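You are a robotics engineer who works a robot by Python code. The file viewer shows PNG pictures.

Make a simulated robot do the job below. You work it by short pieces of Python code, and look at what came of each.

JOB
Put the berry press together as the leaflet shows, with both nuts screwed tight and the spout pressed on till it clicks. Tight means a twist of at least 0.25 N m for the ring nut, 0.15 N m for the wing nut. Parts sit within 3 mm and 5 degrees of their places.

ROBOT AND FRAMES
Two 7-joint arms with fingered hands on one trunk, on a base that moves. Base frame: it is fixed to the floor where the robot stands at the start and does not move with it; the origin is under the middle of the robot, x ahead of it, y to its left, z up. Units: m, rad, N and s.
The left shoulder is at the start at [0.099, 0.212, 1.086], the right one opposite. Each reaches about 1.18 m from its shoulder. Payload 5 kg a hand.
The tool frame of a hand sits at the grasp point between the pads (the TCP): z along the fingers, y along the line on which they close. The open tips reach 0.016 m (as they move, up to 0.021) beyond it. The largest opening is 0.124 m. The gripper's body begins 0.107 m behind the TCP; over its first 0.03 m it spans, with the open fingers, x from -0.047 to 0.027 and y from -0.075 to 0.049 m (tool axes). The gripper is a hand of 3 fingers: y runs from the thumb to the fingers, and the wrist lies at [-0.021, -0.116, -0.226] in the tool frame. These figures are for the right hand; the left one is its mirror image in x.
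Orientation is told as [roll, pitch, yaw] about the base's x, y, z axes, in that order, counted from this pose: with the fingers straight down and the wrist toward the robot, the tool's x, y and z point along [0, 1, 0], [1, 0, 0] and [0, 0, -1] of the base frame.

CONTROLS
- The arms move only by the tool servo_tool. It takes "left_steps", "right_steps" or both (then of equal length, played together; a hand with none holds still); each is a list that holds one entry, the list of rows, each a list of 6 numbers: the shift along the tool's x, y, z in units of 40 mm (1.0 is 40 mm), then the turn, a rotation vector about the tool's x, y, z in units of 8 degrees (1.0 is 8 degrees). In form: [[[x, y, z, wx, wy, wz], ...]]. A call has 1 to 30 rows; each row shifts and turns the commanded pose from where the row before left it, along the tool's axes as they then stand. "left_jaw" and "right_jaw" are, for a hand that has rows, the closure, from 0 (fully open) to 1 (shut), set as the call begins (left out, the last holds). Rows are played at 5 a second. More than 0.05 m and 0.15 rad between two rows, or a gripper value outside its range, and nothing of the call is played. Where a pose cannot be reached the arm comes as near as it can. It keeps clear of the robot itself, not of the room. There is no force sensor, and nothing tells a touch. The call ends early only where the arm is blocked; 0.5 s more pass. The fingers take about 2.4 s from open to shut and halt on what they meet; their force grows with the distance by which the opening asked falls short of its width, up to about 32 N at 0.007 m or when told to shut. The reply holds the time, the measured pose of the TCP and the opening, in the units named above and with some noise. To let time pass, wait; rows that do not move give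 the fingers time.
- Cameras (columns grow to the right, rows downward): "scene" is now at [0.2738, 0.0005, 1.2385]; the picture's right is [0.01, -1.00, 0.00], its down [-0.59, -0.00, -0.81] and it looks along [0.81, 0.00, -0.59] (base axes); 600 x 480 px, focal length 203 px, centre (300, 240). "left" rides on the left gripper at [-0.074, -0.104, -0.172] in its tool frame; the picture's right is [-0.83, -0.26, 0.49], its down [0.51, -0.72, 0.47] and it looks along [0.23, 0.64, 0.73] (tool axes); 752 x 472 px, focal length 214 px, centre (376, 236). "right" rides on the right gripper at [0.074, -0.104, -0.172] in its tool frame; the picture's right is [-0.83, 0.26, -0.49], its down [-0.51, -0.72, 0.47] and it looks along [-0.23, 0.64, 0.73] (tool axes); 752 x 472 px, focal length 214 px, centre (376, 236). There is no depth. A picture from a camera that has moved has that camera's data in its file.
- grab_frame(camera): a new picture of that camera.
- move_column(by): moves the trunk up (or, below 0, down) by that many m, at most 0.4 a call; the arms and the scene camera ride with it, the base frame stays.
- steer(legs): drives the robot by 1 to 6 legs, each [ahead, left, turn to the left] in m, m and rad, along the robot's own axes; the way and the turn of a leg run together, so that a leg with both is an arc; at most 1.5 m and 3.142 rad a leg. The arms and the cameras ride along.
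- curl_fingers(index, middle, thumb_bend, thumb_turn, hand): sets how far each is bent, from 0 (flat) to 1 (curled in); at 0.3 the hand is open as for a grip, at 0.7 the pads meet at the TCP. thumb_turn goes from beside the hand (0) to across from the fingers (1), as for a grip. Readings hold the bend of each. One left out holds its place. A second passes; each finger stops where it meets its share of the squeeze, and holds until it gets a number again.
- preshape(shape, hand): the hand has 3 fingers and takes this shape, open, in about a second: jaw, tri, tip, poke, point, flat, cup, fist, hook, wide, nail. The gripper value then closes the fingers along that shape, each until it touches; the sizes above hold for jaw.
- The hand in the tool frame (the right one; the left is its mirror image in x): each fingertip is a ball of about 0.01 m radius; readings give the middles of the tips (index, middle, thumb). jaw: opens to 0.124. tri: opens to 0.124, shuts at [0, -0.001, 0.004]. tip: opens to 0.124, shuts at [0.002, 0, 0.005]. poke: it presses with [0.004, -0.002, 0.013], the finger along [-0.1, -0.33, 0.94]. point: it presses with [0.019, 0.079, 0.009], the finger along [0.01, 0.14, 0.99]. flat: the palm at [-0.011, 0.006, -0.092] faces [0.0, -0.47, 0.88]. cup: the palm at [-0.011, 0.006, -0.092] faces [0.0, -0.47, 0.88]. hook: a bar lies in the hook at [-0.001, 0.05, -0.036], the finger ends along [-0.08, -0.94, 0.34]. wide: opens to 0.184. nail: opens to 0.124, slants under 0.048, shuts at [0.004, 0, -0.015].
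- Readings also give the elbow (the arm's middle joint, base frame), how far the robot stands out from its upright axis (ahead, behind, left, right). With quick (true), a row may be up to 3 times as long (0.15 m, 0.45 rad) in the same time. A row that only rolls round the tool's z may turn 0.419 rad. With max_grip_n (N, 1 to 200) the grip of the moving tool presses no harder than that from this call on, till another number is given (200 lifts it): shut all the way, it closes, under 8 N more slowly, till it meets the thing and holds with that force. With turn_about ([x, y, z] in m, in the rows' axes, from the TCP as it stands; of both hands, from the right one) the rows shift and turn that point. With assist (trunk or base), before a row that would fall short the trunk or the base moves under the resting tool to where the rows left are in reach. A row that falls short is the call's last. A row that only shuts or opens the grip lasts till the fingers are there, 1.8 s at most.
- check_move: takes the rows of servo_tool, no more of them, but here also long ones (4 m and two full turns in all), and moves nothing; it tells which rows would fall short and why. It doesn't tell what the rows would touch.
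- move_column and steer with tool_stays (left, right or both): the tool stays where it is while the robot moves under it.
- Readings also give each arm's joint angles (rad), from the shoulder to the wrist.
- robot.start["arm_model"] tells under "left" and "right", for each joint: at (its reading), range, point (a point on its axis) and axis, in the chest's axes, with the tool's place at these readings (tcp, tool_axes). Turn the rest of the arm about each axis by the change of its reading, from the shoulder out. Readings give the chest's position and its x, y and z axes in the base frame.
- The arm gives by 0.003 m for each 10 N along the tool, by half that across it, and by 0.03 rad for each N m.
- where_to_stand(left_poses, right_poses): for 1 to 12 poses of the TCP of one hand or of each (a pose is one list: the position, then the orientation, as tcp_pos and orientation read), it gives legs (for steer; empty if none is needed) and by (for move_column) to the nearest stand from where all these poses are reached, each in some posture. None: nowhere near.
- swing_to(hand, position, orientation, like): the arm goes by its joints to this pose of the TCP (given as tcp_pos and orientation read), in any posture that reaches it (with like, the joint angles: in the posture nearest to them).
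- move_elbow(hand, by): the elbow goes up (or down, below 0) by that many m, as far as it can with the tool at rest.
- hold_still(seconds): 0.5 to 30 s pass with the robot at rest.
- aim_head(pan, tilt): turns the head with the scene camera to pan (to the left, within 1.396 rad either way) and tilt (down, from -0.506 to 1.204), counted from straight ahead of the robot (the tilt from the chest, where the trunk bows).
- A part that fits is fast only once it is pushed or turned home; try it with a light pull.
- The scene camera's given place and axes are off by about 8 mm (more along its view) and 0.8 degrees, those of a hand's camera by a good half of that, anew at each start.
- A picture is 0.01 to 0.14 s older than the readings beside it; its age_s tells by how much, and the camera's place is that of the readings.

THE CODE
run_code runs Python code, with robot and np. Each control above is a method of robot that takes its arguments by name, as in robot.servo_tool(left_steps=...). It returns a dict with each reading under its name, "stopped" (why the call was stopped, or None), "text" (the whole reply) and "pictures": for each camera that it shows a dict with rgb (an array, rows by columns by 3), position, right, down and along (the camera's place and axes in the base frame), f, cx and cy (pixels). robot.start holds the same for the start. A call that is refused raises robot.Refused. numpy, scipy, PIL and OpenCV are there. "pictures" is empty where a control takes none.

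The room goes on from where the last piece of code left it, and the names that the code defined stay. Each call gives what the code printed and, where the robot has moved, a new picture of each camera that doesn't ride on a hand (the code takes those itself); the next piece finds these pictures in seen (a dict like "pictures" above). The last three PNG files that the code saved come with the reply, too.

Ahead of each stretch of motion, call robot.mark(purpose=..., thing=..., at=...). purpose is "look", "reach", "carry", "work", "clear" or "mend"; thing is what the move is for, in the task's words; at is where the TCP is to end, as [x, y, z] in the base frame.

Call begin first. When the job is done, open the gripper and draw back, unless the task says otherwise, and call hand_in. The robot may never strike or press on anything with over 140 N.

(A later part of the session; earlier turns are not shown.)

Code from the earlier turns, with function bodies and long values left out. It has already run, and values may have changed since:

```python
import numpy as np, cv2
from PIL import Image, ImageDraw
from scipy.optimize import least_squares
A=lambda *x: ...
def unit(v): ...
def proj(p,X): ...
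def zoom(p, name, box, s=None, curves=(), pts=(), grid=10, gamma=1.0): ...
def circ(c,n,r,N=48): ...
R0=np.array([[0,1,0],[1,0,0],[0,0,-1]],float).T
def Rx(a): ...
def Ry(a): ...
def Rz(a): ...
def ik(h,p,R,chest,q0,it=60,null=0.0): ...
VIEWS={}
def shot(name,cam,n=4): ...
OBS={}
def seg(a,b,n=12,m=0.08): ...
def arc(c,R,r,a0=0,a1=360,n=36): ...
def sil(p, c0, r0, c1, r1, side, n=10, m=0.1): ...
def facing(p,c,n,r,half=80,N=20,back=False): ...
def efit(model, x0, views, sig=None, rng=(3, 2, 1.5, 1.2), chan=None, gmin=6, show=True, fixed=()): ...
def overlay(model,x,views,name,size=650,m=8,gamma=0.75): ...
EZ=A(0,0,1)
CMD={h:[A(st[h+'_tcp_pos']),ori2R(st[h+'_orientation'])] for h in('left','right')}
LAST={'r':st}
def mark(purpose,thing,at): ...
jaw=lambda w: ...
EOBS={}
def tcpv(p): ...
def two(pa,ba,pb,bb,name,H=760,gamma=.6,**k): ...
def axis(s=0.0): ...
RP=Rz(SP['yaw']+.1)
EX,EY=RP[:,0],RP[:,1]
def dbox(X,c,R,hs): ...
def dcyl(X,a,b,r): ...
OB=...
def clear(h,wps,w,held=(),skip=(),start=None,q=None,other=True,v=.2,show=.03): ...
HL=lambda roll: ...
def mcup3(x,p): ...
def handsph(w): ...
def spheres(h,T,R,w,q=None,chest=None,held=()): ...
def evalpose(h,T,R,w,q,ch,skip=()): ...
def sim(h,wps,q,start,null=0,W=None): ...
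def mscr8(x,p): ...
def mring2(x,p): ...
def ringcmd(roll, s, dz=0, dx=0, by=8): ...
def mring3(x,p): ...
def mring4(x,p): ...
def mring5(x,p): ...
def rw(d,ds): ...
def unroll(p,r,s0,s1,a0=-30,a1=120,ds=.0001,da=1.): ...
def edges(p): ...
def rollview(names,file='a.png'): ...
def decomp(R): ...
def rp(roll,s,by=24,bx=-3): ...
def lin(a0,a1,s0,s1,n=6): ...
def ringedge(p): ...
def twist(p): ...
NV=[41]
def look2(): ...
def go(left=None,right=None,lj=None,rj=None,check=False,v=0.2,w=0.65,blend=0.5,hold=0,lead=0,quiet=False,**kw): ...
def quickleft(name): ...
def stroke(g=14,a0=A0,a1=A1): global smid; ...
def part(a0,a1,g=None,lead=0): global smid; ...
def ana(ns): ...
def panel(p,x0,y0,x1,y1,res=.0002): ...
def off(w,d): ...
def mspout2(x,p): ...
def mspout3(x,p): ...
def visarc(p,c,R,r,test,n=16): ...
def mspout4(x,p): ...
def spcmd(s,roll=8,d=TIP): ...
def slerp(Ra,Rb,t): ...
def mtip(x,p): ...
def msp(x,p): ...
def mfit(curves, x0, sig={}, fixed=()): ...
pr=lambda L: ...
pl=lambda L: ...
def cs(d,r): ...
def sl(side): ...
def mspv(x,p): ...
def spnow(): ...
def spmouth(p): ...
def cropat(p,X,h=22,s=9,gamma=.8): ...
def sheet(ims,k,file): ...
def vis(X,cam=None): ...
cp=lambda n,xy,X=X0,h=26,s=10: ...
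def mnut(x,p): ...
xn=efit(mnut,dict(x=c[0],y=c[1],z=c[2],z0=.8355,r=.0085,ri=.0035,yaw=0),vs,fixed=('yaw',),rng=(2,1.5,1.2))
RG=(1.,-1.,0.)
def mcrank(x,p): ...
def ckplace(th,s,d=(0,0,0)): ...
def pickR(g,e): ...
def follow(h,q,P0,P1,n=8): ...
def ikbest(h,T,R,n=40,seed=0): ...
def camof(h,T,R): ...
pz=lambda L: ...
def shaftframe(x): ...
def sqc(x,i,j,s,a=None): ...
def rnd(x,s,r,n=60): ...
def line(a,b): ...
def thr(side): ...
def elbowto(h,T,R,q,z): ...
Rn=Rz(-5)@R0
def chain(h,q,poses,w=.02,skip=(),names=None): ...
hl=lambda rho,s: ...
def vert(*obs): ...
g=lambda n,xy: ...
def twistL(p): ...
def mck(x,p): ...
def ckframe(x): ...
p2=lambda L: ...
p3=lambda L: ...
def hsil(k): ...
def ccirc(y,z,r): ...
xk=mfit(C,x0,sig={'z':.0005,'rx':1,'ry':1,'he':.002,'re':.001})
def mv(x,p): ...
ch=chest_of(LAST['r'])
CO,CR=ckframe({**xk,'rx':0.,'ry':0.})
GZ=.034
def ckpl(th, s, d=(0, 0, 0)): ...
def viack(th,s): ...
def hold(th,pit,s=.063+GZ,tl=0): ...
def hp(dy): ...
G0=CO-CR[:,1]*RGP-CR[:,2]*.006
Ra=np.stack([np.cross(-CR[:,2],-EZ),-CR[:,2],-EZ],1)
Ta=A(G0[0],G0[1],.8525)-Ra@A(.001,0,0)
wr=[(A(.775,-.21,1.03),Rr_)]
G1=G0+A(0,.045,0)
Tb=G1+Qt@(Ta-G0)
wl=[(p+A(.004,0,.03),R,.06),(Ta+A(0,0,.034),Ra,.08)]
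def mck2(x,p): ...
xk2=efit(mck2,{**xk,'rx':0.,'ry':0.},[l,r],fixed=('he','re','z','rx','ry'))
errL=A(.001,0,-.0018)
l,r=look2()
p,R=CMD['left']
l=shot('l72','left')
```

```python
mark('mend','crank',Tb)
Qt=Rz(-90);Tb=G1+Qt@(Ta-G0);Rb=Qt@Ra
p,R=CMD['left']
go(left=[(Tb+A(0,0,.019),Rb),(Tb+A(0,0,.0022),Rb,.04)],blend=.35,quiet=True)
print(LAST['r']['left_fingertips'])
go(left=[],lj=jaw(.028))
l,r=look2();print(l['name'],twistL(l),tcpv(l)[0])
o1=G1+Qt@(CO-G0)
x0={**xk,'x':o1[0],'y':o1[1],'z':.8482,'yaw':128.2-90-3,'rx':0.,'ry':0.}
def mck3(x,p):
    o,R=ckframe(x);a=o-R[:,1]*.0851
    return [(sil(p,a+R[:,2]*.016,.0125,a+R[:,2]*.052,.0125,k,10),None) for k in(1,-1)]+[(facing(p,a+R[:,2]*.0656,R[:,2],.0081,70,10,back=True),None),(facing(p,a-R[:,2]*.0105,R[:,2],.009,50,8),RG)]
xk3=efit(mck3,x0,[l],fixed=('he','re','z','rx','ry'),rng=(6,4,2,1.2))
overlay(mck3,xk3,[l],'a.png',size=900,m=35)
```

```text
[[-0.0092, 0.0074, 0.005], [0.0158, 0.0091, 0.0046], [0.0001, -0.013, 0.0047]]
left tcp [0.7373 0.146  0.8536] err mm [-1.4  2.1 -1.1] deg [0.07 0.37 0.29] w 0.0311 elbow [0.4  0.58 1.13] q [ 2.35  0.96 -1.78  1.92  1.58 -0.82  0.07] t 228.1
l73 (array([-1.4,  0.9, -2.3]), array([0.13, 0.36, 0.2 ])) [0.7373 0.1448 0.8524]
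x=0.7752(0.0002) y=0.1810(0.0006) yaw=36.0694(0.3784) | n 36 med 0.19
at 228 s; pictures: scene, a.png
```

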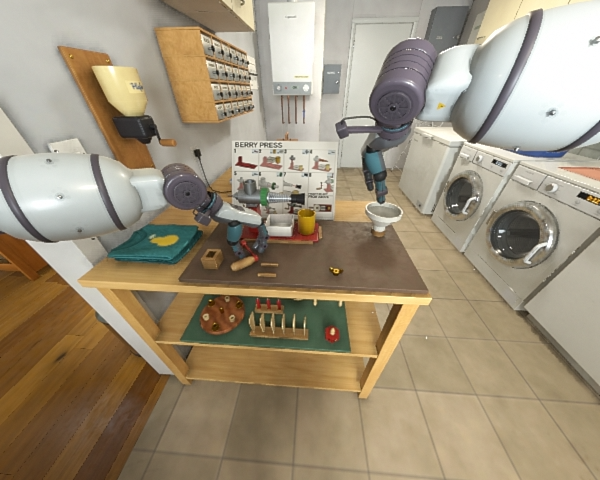

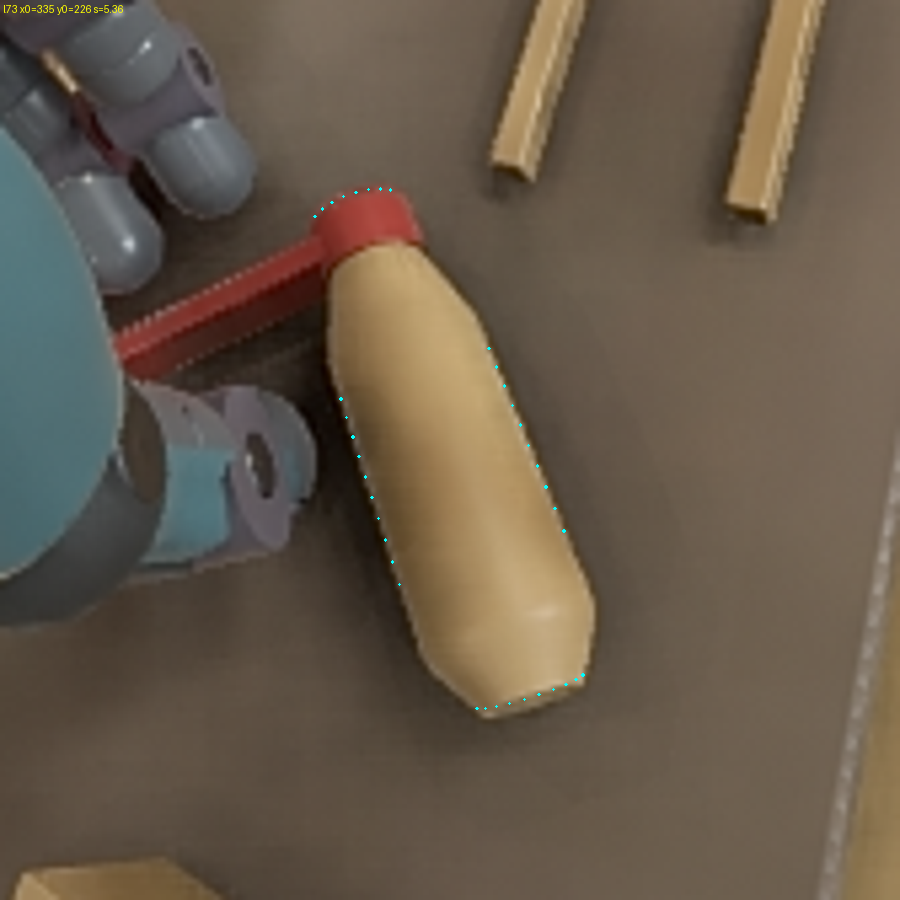

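```python
CO,CR=ckframe(xk3)
p,R=CMD['left']
CN=A(.003,.0022,0)
Tn=A(xn['x'],xn['y'],.8505)-Rn@CN
wn=[(p+A(0,0,.035),R,.12),(A(.68,.03,.905),slerp(R,Rn,.7)),(Tn+A(0,0,.035),Rn,.16)]
q=clear('left',wn,.034,show=.03)
mark('reach','wing nut',Tn)
go(left=wn,lj=jaw(.034))
l,r=look2();print(l['name'],twistL(l),len(OBS[l['name']]),len(EOBS[l['name']]))
xn2=efit(mnut,xn,[l],fixed=('yaw','z','z0','r','ri'),rng=(3,2,1.2))
overlay(mnut,xn2,[l,r],'a.png',size=800,m=22)
```

```text
index-table 3@0; middle-table 3@0; thumb-table 4@0; thumb-crank 9@0; middle-crank 16@0; index-crank 17@0; middle-tray 29@0 | ik 0.000 [ 2.44  0.39 -1.76  2.08  1.06 -1.42  1.68] elbow [0.54 0.36 1.19]
left tcp [ 0.6545 -0.1055  0.8817] err mm [-0.1  0.8 -3.8] deg [-0.04  0.25 -0.25] w 0.0335 elbow [0.54 0.36 1.19] q [ 2.43  0.39 -1.78  2.08  1.06 -1.4   1.69] t 231.4
l74 (array([-0.7,  0.8, -4.4]), array([-0.05,  0.25, -0.23])) 54 36
x=0.6571(0.0001) y=-0.1039(0.0001) | n 39 med 0.09
at 231 s; pictures: scene, a.png
```

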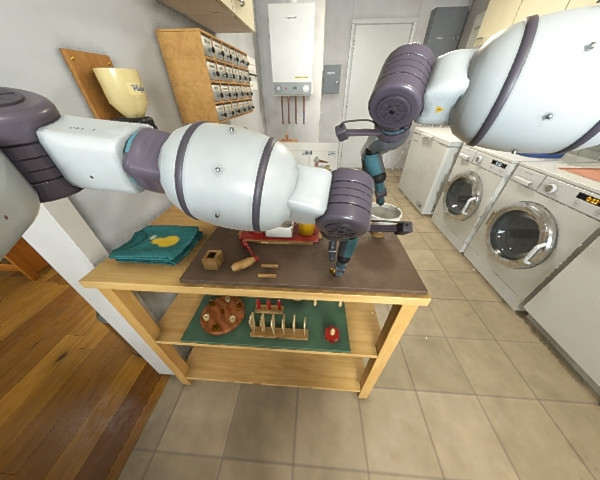

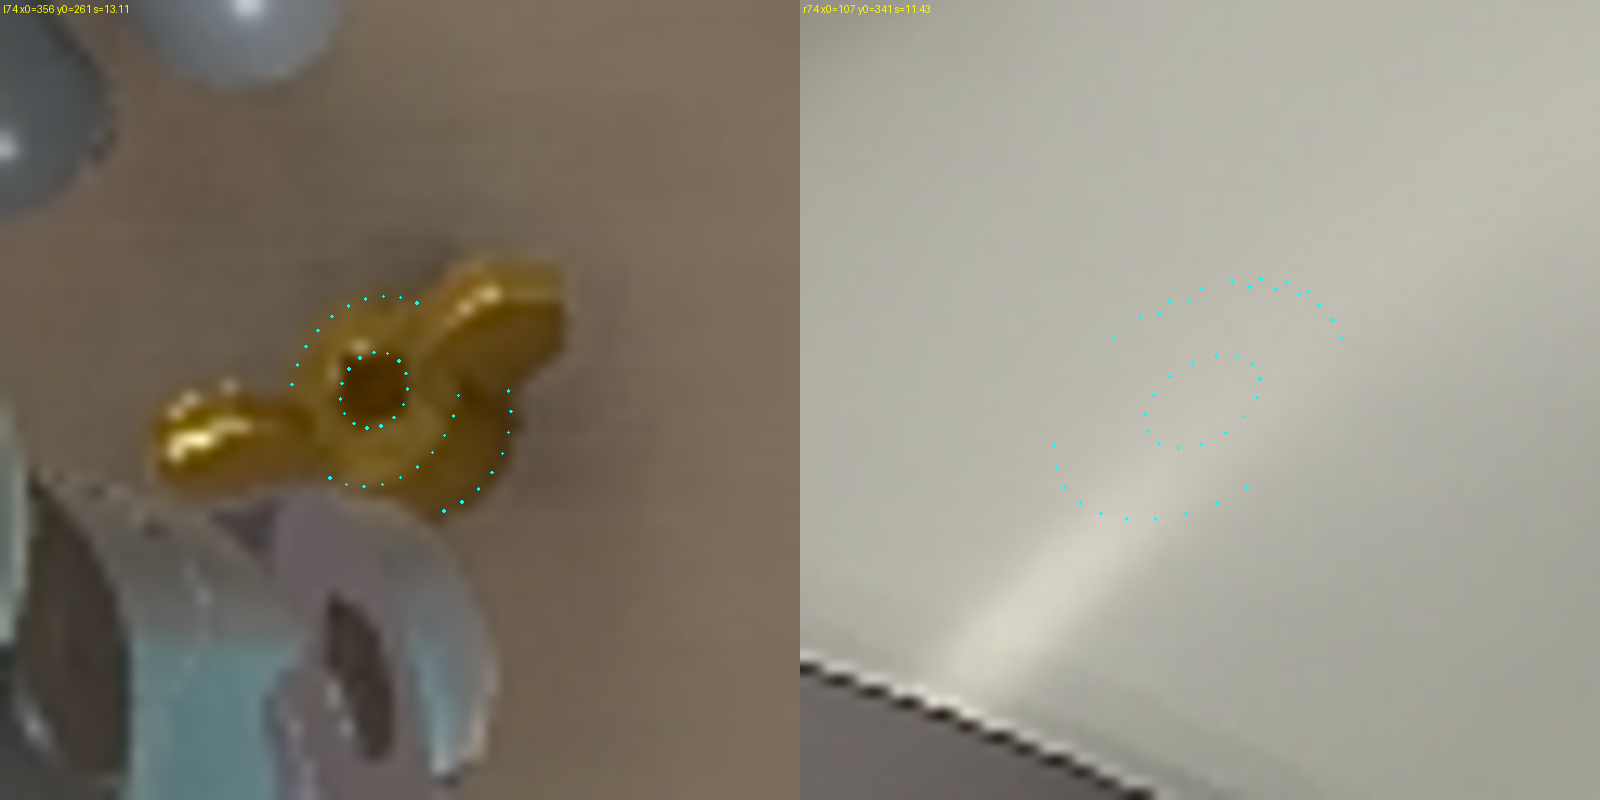

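```python
from scipy.spatial import ConvexHull
def nutparts(o,R,W,t):
    # o: centre of the nut's underside; R: y along the wings, z up the bore
    hub=np.vstack([arc(o,R,.008,0,360,24),arc(o+R[:,2]*.012,R,.008,0,360,24)])
    return [hub]+[A([o+R@A(a*t/2,s*r,z) for r,z in W for a in(1,-1)]) for s in(1,-1)]
def sdist(p,parts,U):
    d=np.full(len(U),1e9)
    for P in parts:
        E=ConvexHull(proj(p,P)).equations;d=np.minimum(d,(U@E[:,:2].T+E[:,2]).max(1))
    return d
def yel(im): 
    im=np.clip(im,1,None);return (im[...,1]-im[...,2])/(im[...,1]+im[...,2]+25)
def patch(p,X,h):
    u,v=proj(p,X).astype(int);yy,xx=np.mgrid[v-h:v+h,u-h:u+h];return np.c_[xx.ravel()+.5,yy.ravel()+.5],p['rgb'][v-h:v+h,u-h:u+h]
vs=[VIEWS[n] for n in('r1','r2','r57','r58','r65','l74')];DAT=[]
for p in vs:
    U,im=patch(p,A(.657,-.1037,.847),32);y=yel(im).ravel();bg=np.median(y);DAT.append((p,U,np.clip((y-bg-.03)/.22,0,1)))
W0=A([(7,3),(13,5),(20,12),(20,17),(16,21.5),(11,19),(7,12)])/1000
def f(v):
    W=v[4:].reshape(-1,2)/1000;parts=nutparts(A(v[0]/1000,v[1]/1000,.8362),Rz(v[2]),W,v[3]/1000)
    return np.concatenate([np.clip(.5-sdist(p,parts,U)/1.5,0,1)-m for p,U,m in DAT]+[(v[4:]-W0.ravel()*1000)*.15])
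o=least_squares(f,np.r_[657.1,-103.7,-5,5,W0.ravel()*1000],diff_step=None,x_scale=1,loss='soft_l1',f_scale=.3);print(np.round(o.x,1))
WN=o.x[4:].reshape(-1,2)/1000;TN=o.x[3]/1000;NYAW=o.x[2]
def hullcurves(p,parts):
    out=[]
    for P in parts:
        v=P[ConvexHull(proj(p,P)).vertices];v=np.r_[v,v[:1]];out.append(np.vstack([seg(a,b,3,0) for a,b in zip(v[:-1],v[1:])]))
    return out
overlay(lambda x,p:hullcurves(p,nutparts(A(o.x[0]/1000,o.x[1]/1000,.8362),Rz(o.x[2]),WN,TN)),None,vs,'a.png',size=500,m=5)
```

```text
[ 657.7 -103.6   -7.8    3.5    7.7    1.5   14.5    5.3   18.4   11.8   19.2   15.1   16.2   21.1   10.2   19.3    6.6   12.2]
at 231 s; pictures: a.png
```

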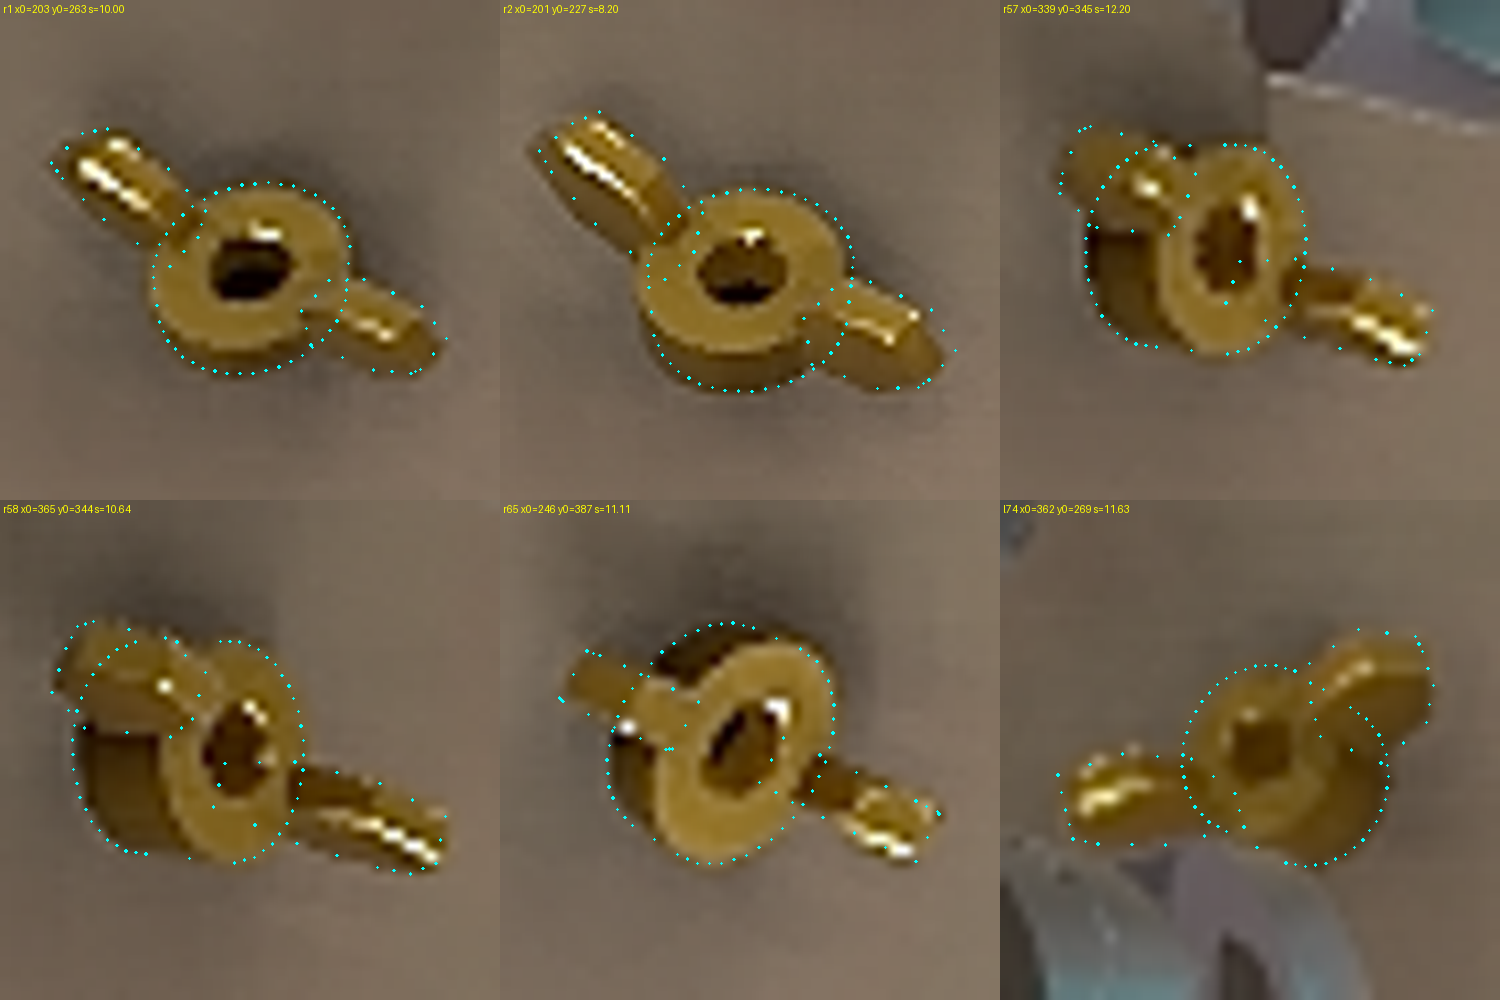

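```python
Rn=Rz(-7.5)@R0
Tn=A(.6573,-.1038,.8503)-Rn@CN
errL=A(-.0005,.0008,-.003)
go(left=[(Tn-errL+A(0,0,.01),Rn,.06),(Tn-errL,Rn,.035)],lj=jaw(.027),blend=.3,quiet=True)
go(left=[],lj=1,max_grip_n=8,hold=2)
print(LAST['r']['left_fingertips'])
l,r=look2();print(l['name'],twistL(l),tcpv(l)[0])
NO=A(.6573,-.1038,.8362)
zoom(l,'a.png',(340,250,410,320),gamma=.6,grid=10,s=14,curves=hullcurves(l,nutparts(NO,Rz(NYAW),WN,TN))+[circ(NO+EZ*.012,EZ,.0032)])
```

```text
left tcp [ 0.6532 -0.1061  0.8532] err mm [-2.   1.2 -0.1] deg [-0.17  0.24 -0.06] w 0.0044 elbow [0.55 0.36 1.17] q [ 2.41  0.39 -1.8   2.08  1.01 -1.36  1.68] t 234.1
[[-0.009, 0.012, 0.006], [0.0147, 0.013, 0.0046], [0.0005, -0.0153, 0.0046]]
l75 (array([-1.6,  1.2, -0.8]), array([-0.17,  0.17,  0.01])) [ 0.6538 -0.106   0.8525]
a.png box (340, 250, 410, 320) scale 14
at 234 s; pictures: scene, a.png
```

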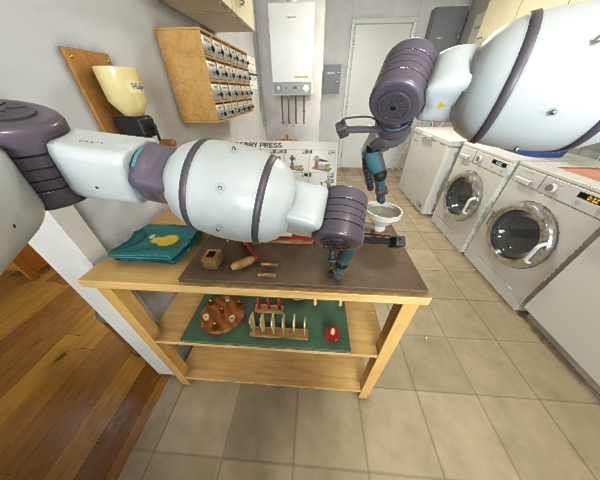

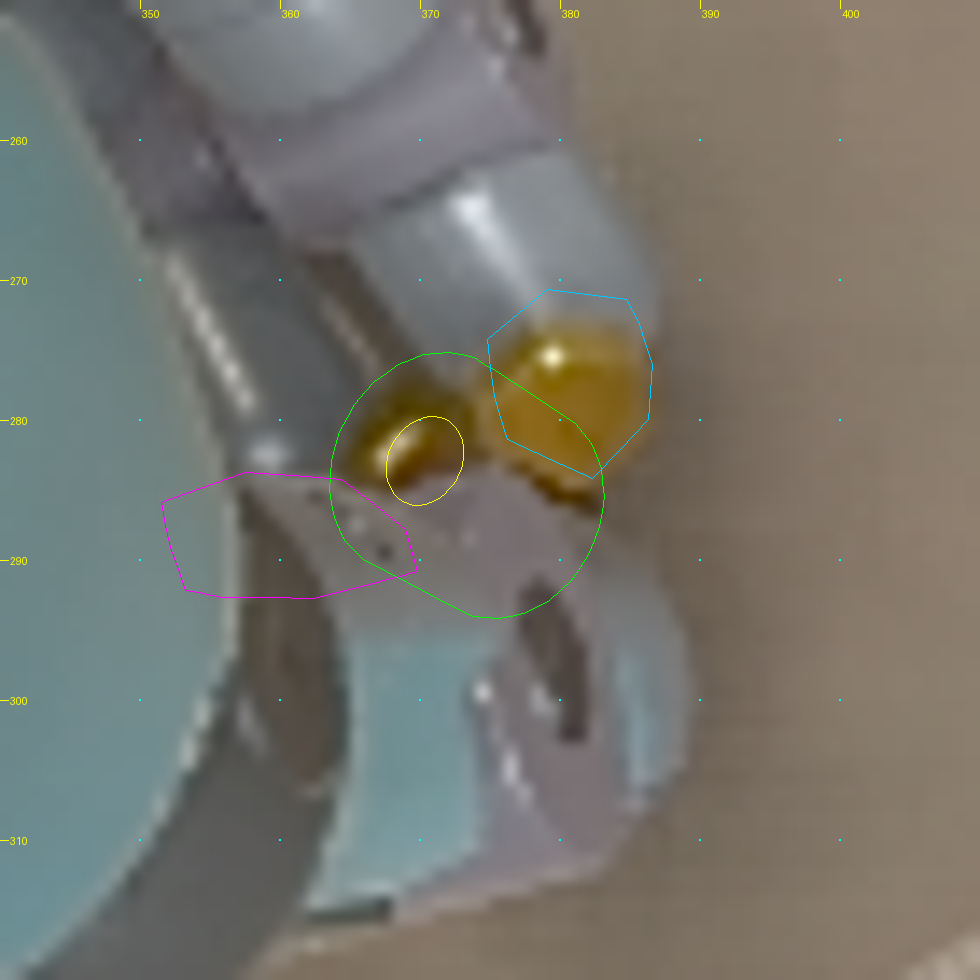

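```python
mark('carry','wing nut',axis(.09))
p,R=CMD['left']
go(left=[(p+A(0,0,.022),R,.04)],blend=.25)
print(LAST['r']['left_fingertips'])
l,r=look2()
two(l75,(345,255,405,315),l,(345,255,405,315),'a.png',grid=10,H=840)
s76=shot('s76','scene',8);zoom(s76,'b.png',(320,250,360,285),grid=0,s=25)
```

```text
left tcp [ 0.6545 -0.106   0.872 ] err mm [-0.7  1.2 -3.3] deg [0.17 0.29 0.03] w 0.007 elbow [0.54 0.37 1.18] q [ 2.43  0.4  -1.78  2.08  1.04 -1.38  1.66] t 235.4
[[-0.0076, 0.0114, 0.0052], [0.016, 0.0135, 0.0047], [-0.0001, -0.0142, 0.0025]]
a.png box (345, 255, 405, 315) scale 14.0
a.png box (345, 255, 405, 315) scale 14.0
b.png box (320, 250, 360, 285) scale 25
at 235 s; pictures: scene, a.png, b.png
```

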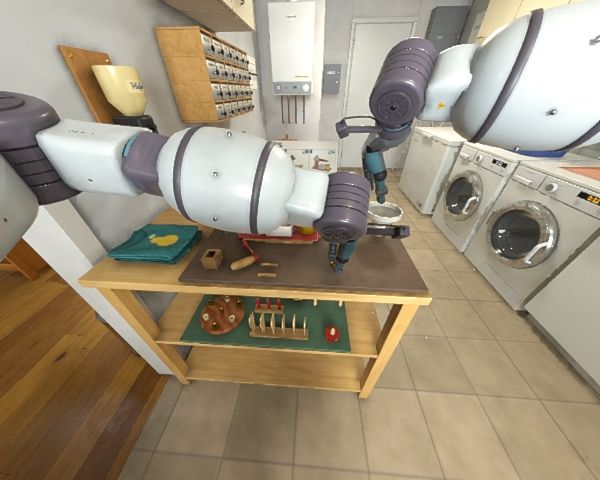

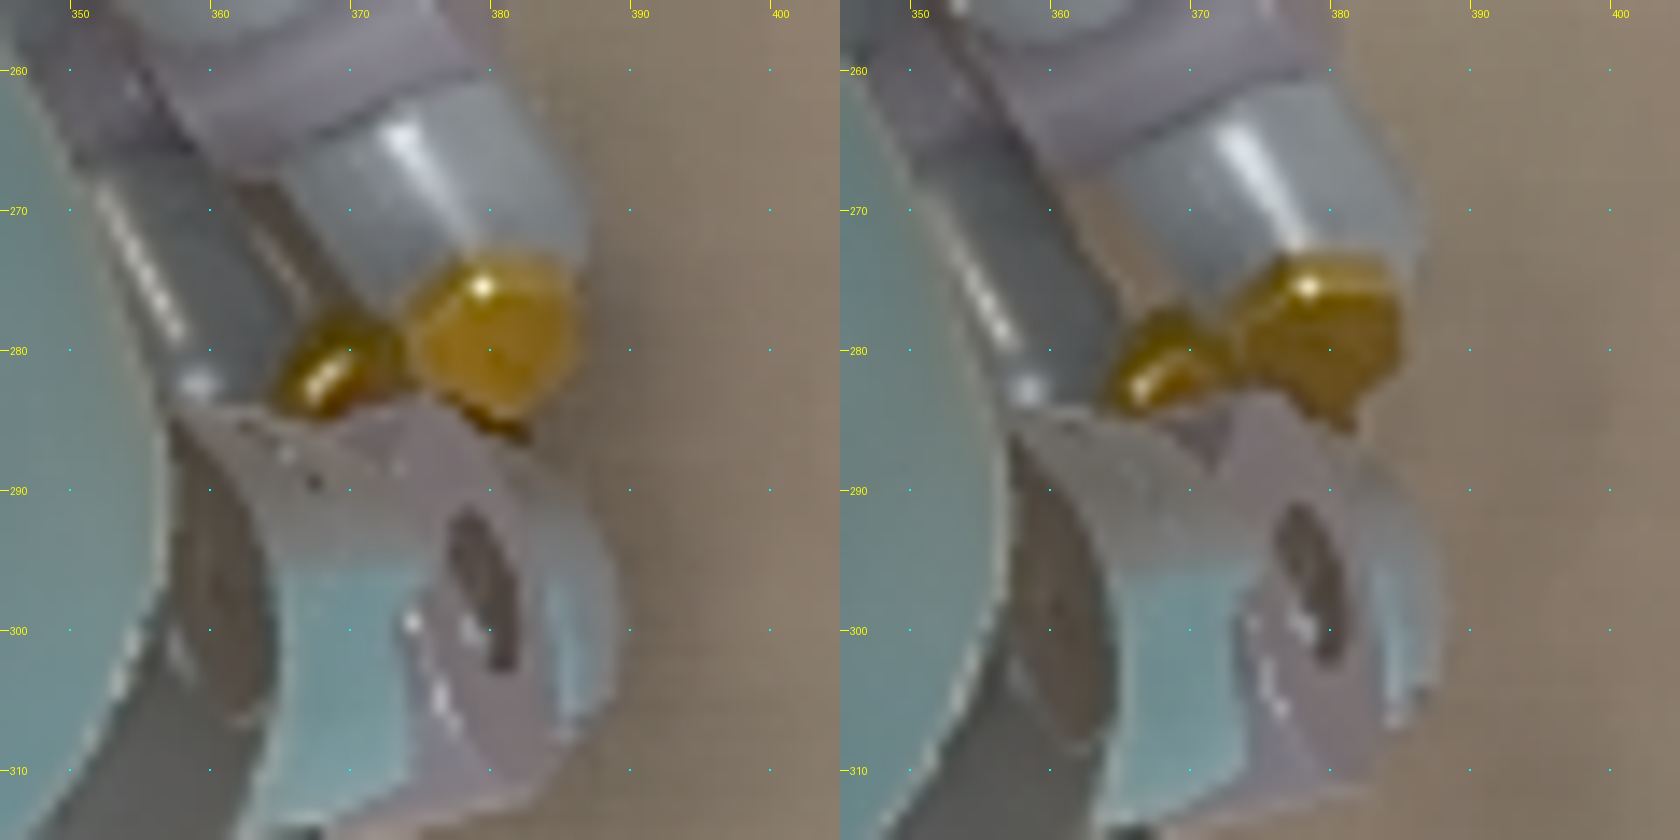

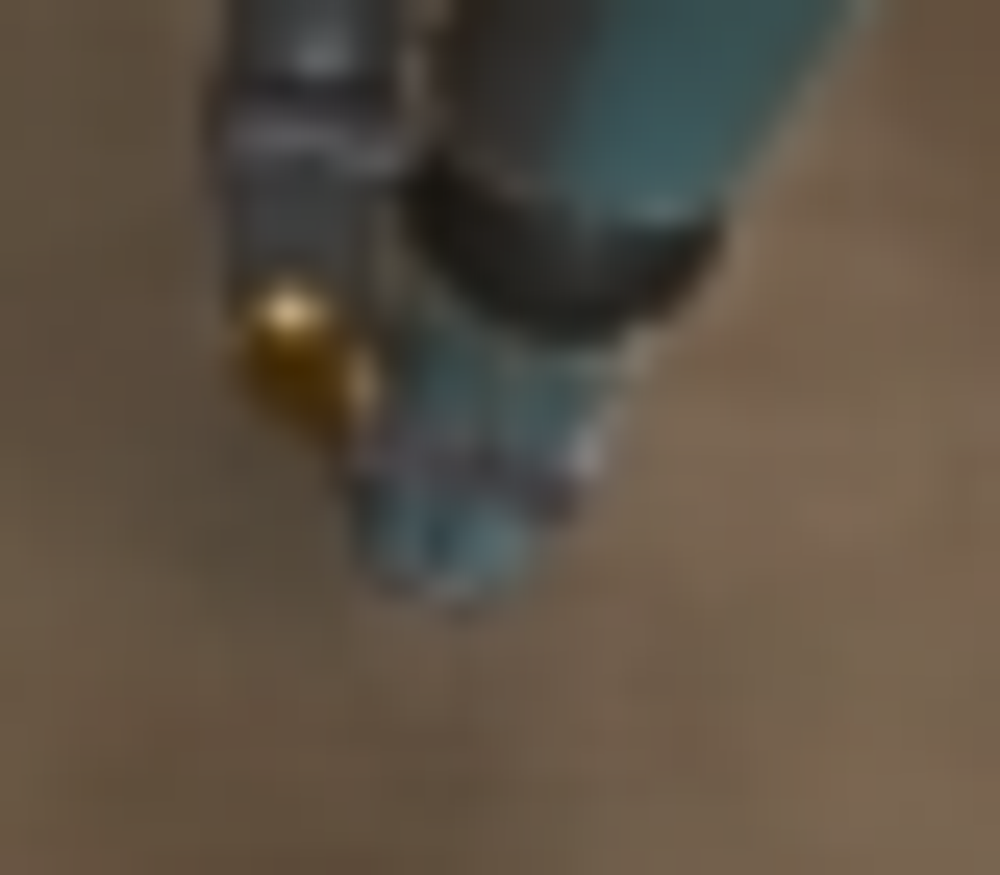

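```python
CO,CR=ckframe(xk3);CO[2]=.8482
Rh=np.stack([CR[:,2],CR[:,1],-CR[:,0]],1)
Th=CO-CR[:,1]*.0851+CR[:,2]*GZ-Rh@A(-.0035,0,.0045)
qR=A(LAST['r']['right_joint angles']);qL=A(LAST['r']['left_joint angles'])
RS=[];q=qR;P0=CMD['right']
for P in[(Th,Rh),(Th+A(.03,.06,.11),Rz(20)@R0),viack(90,.10),viack(90,.063)]:
    q=follow('right',q,P0,P);P0=P;RS.append(spheres('right',*P,.025,q,ch));print(np.round(q,2),evalpose('right',*P,.04,q,ch,('crank',))[2])
def los(a,b,S):
    d=b-a;L=np.linalg.norm(d);d/=L
    return min(np.linalg.norm(a+d*np.clip((c-a)@d,0,L)-c)-r for n,c,r in S)
res=[]
for rho in(0,-25,-50,-75):
  for tl in(15,30,45):
    R=RP@Rx(tl)@RP.T@HL(rho)
    for x_ in(0,.03,.06):
      for s_ in(.125,.145):
        for z_ in(-.06,-.03,0,.03):
            T=axis(s_)+EX*x_+EZ*z_;c=camof('left',T,R);H=axis(.085);u=proj(c,H)
            SL=spheres('left',T,R,.006)
            v1=min(los(c['position'],X,RS[2]) for X in(H,axis(.075)));v2=min(los(c['position'],X,[s for s in SL if s[0]!='cam' and s[0]!='wrist']) for X in(H,axis(.07)))
            if v1<.012 or v2<.006 or not(30<u[0]<720 and 30<u[1]<440): continue
            q=follow('left',qL,CMD['left'],(T,R),5);q,e,_=ik('left',T,R,ch,q)
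            if e>.001: continue
            SL=spheres('left',T,R,.006,q,ch)
            d1=min(f(c_)-r for n,c_,r in SL for k,f in OB.items() if k not in('crank','rails','hopper','cup','tray','spout','scr'))
            CL=A([c_ for n,c_,r in SL]);rl=A([r for n,c_,r in SL])
            d2=min((np.linalg.norm(CL-c_,axis=1)-rl-r).min() for S in RS[1:] for n,c_,r in S+[('h',axis(.095),.014)])
            v=unit(c['position']-H)
            if min(d1,d2)>.02: res.append((round(float((H-c['position'])@c['along'])/.214,2),rho,tl,x_,s_,z_,np.round(u),round(d1,3),round(d2,3),round(v1,3),round(v2,3),round(np.degrees(np.arccos(v@EY))),round(np.degrees(np.arctan2(v[2],-v@EX)))))
for r_ in sorted(res,key=lambda t:t[0])[:30]: print(*r_)
```

```text
[ 2.32  0.39 -1.72  1.94 -2.07  1.07 -2.05] index-table 1 middle-table 1 thumb-table 2 thumb-rails 18
[ 2.45  0.21 -1.63  1.76 -1.95  1.3  -1.86] middle-barrel 73 index-block 79 thumb-block 80 middle-block 81
[ 2.47 -0.06 -1.66  1.34 -1.93  1.46 -1.65] middle-shaft 47 middle-barrel 64 index-shaft 71 index-barrel 90
[ 2.47  0.02 -1.66  1.44 -1.94  1.46 -1.64] middle-shaft 29 middle-barrel 29 index-shaft 44 index-barrel 55
0.65 -25 45 0.06 0.145 -0.06 [473. 363.] 0.033 0.032 0.02 0.057 53 89
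0.69 -25 30 0.06 0.125 -0.06 [454. 361.] 0.022 0.04 0.02 0.054 42 89
0.71 -50 30 0.06 0.125 -0.06 [409. 395.] 0.034 0.032 0.036 0.049 49 110
0.74 -50 30 0.03 0.125 -0.06 [427. 354.] 0.03 0.023 0.027 0.044 47 98
0.74 -50 30 0.06 0.145 -0.06 [429. 403.] 0.022 0.044 0.036 0.052 45 110
0.77 -25 45 0.06 0.145 -0.03 [448. 360.] 0.033 0.022 0.02 0.053 59 89
0.77 -50 30 0.03 0.145 -0.06 [445. 363.] 0.024 0.039 0.027 0.053 43 98
0.8 -25 30 0.06 0.125 -0.03 [425. 358.] 0.021 0.028 0.02 0.044 49 89
0.81 -75 30 0.06 0.145 -0.06 [378. 410.] 0.031 0.022 0.046 0.045 48 129
0.84 -50 30 0.06 0.125 -0.03 [390. 372.] 0.034 0.021 0.034 0.038 54 107
0.87 -50 30 0.06 0.145 -0.03 [408. 379.] 0.022 0.033 0.034 0.047 50 107
0.9 -50 30 0.03 0.145 -0.03 [422. 346.] 0.024 0.026 0.026 0.039 49 97
0.91 -25 30 0.06 0.125 0 [402. 355.] 0.021 0.027 0.02 0.033 54 89
0.96 -25 45 0.03 0.145 0 [429. 323.] 0.038 0.021 0.013 0.037 63 81
1.0 -50 30 0.06 0.145 0 [392. 362.] 0.023 0.027 0.032 0.033 54 104
1.02 -25 30 0.06 0.125 0.03 [385. 353.] 0.021 0.034 0.02 0.026 58 89
1.03 -50 30 0.03 0.145 0 [405. 333.] 0.024 0.022 0.025 0.024 53 96
1.08 -25 45 0.03 0.145 0.03 [416. 325.] 0.038 0.022 0.015 0.028 66 82
1.13 -50 30 0.06 0.145 0.03 [380. 349.] 0.023 0.024 0.032 0.022 58 102
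1.16 -50 30 0.03 0.145 0.03 [392. 323.] 0.025 0.029 0.025 0.012 57 95
at 235 s; pictures: none, as the robot has not moved
```

```python
Ro=RP@Rx(30)@RP.T@HL(-45);To=axis(.138)+EX*.052-EZ*.055
p,R=CMD['left']
wl=[(p+A(.005,.01,.045),R,.12),(A(.71,.16,.935),slerp(R,Ro,.25)),(A(.80,.30,.93),slerp(R,Ro,.65)),(To,Ro,.16)]
OB['crank']=lambda X:min(dcyl(X,CO-CR[:,1]*.0851-CR[:,2]*.012,CO-CR[:,1]*.0851+CR[:,2]*.066,.0125),dcyl(X,CO-CR[:,2]*.012,CO,.012),dbox(X,CO-CR[:,1]*.043-CR[:,2]*.006,CR,A(.007,.043,.003)))
q=clear('left',wl,.006,show=.045)
go(left=wl,check=True)
```

```text
arm-wall 23@39; index-table 23@0; middle-table 23@0; thumb-table 24@0; middle-towel 36@34; wrist-other cam 45@7 | ik 0.000 [ 2.22  0.93 -1.6   1.29  2.   -0.98  1.19] elbow [0.41 0.57 1.09]
20 rows: every row is in reach
left fingertips at the last pose, as now bent (base frame): [[0.942, 0.285, 0.909], [0.927, 0.295, 0.892], [0.918, 0.282, 0.92]]
at 235 s; pictures: scene
```

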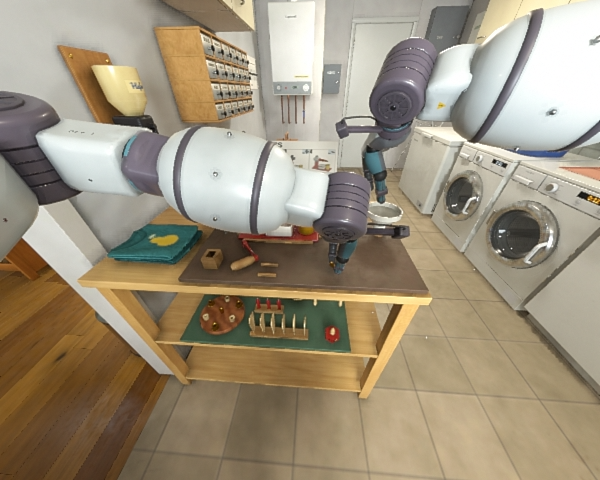

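```python
mark('carry','wing nut',To)
go(left=wl)
print(LAST['r']['left_fingertips'])
p,R=CMD['right']
wr=[(A(.715,.06,.935),slerp(R,Rh,.8)),(Th+A(0,0,.036),Rh,.15)]
q=clear('right',wr,.046,show=.04)
mark('reach','crank',Th)
go(right=wr,rj=jaw(.046))
l,r=look2();print(l['name'],twistL(l),twist(r),len(OBS[l['name']]),len(EOBS[l['name']]),len(OBS[r['name']]),len(EOBS[r['name']]))
Image.fromarray(np.clip(l['rgb'],0,255).astype(np.uint8)).resize((1504,944)).save('l.png')
Image.fromarray(np.clip(r['rgb'],0,255).astype(np.uint8)).resize((1504,944)).save('r.png')
two(l76,(345,255,405,315),l,(345,255,405,315),'a.png',grid=10,H=700)
```

```text
left tcp [0.9286 0.2881 0.9146] err mm [ 0.2  1.5 -1.6] deg [ 0.17 -0.18 -0.04] w 0.0047 elbow [0.41 0.57 1.09] q [ 2.21  0.92 -1.6   1.27  2.   -0.98  1.18] t 239.9
[[-0.0088, 0.011, 0.0053], [0.0161, 0.0141, 0.0041], [-0.0006, -0.0133, 0.0033]]
index-crank 26@39; middle-crank 26@39; thumb-crank 28@39; index-block 31@39; thumb-rails 36@35; index-table 37@39; middle-table 37@39; thumb-table 38@39; middle-spout 40@18 | ik 0.000 [ 2.35  0.4  -1.69  1.94 -2.01  1.1  -2.08] elbow [ 0.55 -0.36  1.16]
right tcp [0.6837 0.1633 0.8855] err mm [-0.7  2.  -3.2] deg [ 0.16  0.04 -0.  ] w 0.0474 elbow [ 0.55 -0.36  1.16] q [ 2.36  0.39 -1.7   1.94 -2.02  1.09 -2.07] t 243.1
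l77 (array([-0.5,  0.5, -2.2]), array([ 0.18, -0.18,  0.02])) (array([-2.2,  0.9, -2.9]), array([ 0.1 ,  0.02, -0.03])) 89 149 21 62
a.png box (345, 255, 405, 315) scale 11.667
a.png box (345, 255, 405, 315) scale 11.667
at 243 s; pictures: scene, l.png, r.png, a.png
```

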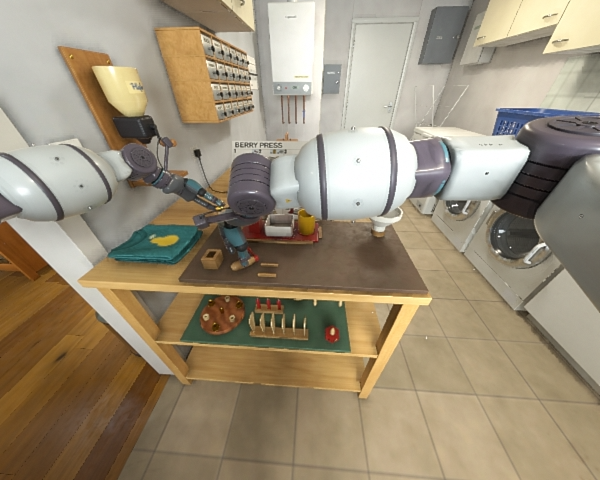

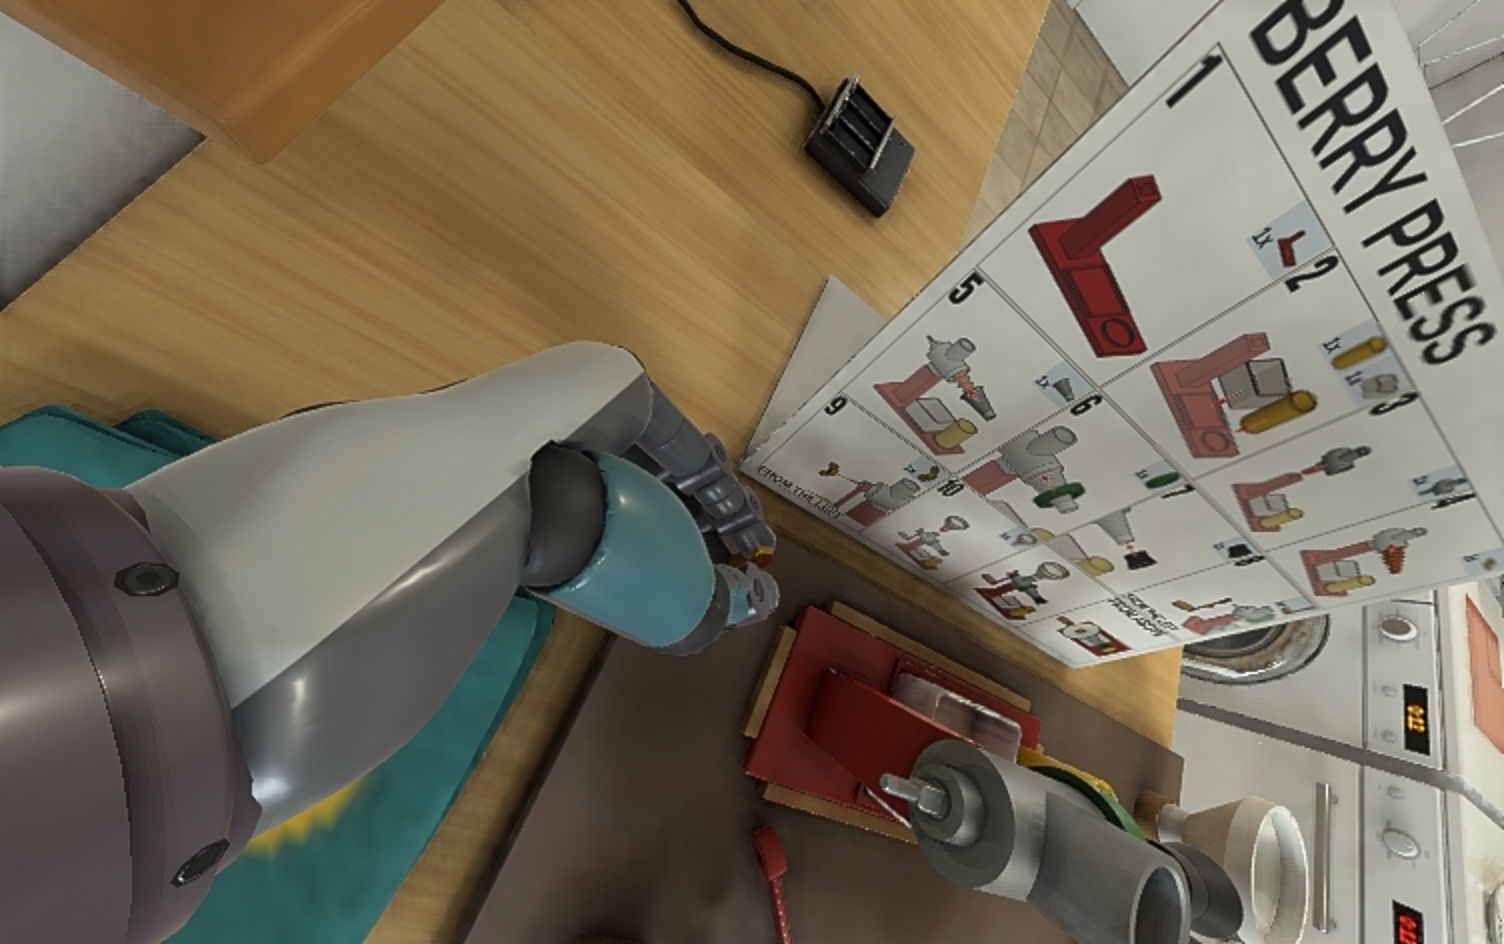

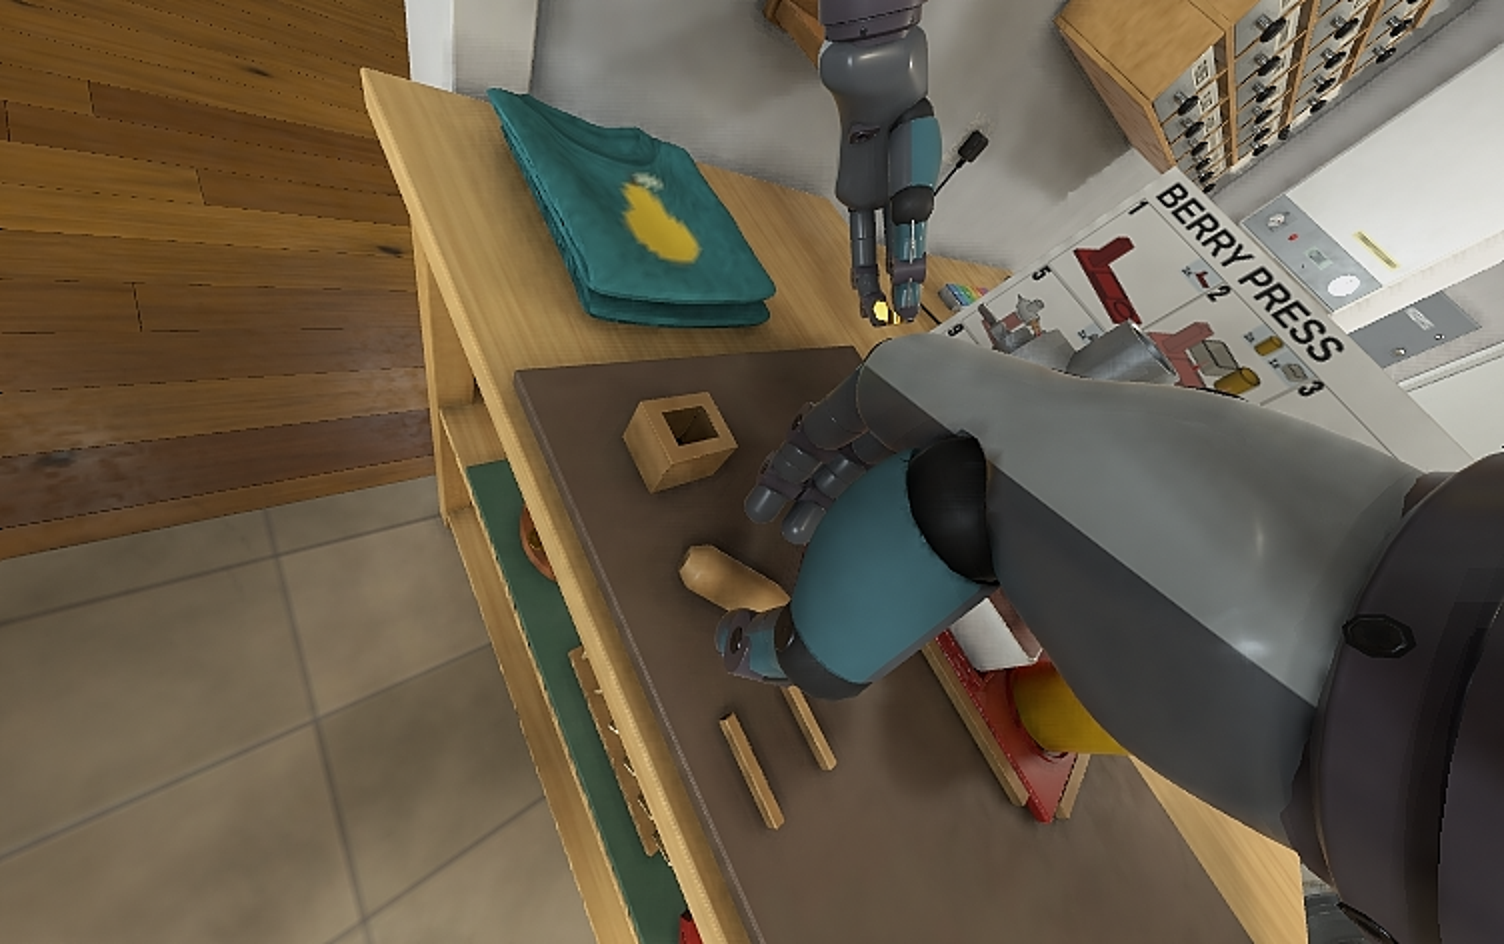

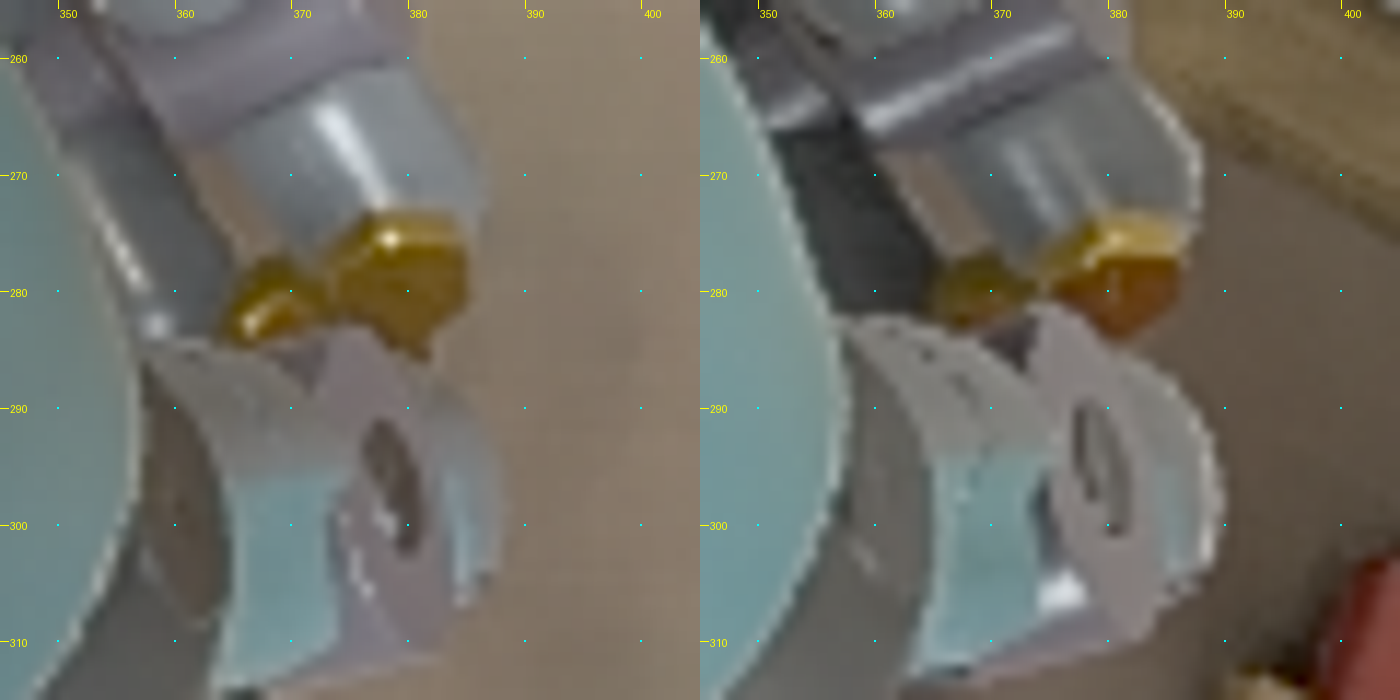

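```python
T,R=tcpv(l77)
def nutin(T,R,x):
    Rn_=R@Rx(x['rx'])@Ry(x['ry'])@Rz(x['rz'])@np.stack([A(0,1,0),A(1,0,0),A(0,0,-1)],1)
    return T+R@A(x['x'],x['y'],x['z'])-Rn_[:,2]*.010,Rn_     # (x,y,z): point 10 mm up the bore
xin=dict(x=.0025,y=.0015,z=.0063,rx=0,ry=0,rz=0)
o,Rn_=nutin(T,R,xin)
ims=[]
for p,h in((r77,16),(l77,24)):
    u,v=proj(p,o+Rn_[:,2]*.01)
    ims.append(np.asarray(zoom(p,'a.png',(round(u)-h,round(v)-h,round(u)+h,round(v)+h),s=400/h,gamma=.7,grid=10,curves=hullcurves(p,nutparts(o,Rn_,WN,TN))+[circ(o+Rn_[:,2]*.012,Rn_[:,2],.0032)])))
Image.fromarray(np.hstack([i[:796,:796] for i in ims])).save('a.png')
def mck4(x,p):
    o,R=ckframe(x);a=o-R[:,1]*.0851
    if p['name']=='l77': return [(facing(p,o-R[:,2]*.012,R[:,2],.0119,60,10,back=True),RG),(arc(o,R,.0119,30,150,10),RG)]
    return [(sil(p,a+R[:,2]*(.016 if p['name']=='l73' else .036),.0125,a+R[:,2]*.052,.0125,k,10),None) for k in(1,-1)]+[(facing(p,a+R[:,2]*.0656,R[:,2],.0081,70,10,back=True),None)]
xk4=efit(mck4,xk3,[r77,l73],fixed=('he','re','z','rx','ry'),rng=(3,2,1.2))
overlay(mck4,xk4,[r77,l77],'b.png',size=700,m=25)
```

```text
a.png box (433, 140, 465, 172) scale 25.0
a.png box (348, 261, 396, 309) scale 16.667
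x=0.7762(0.0002) y=0.1790(0.0007) yaw=34.6347(0.4453) | n 57 med 0.32
at 243 s; pictures: a.png, b.png
```

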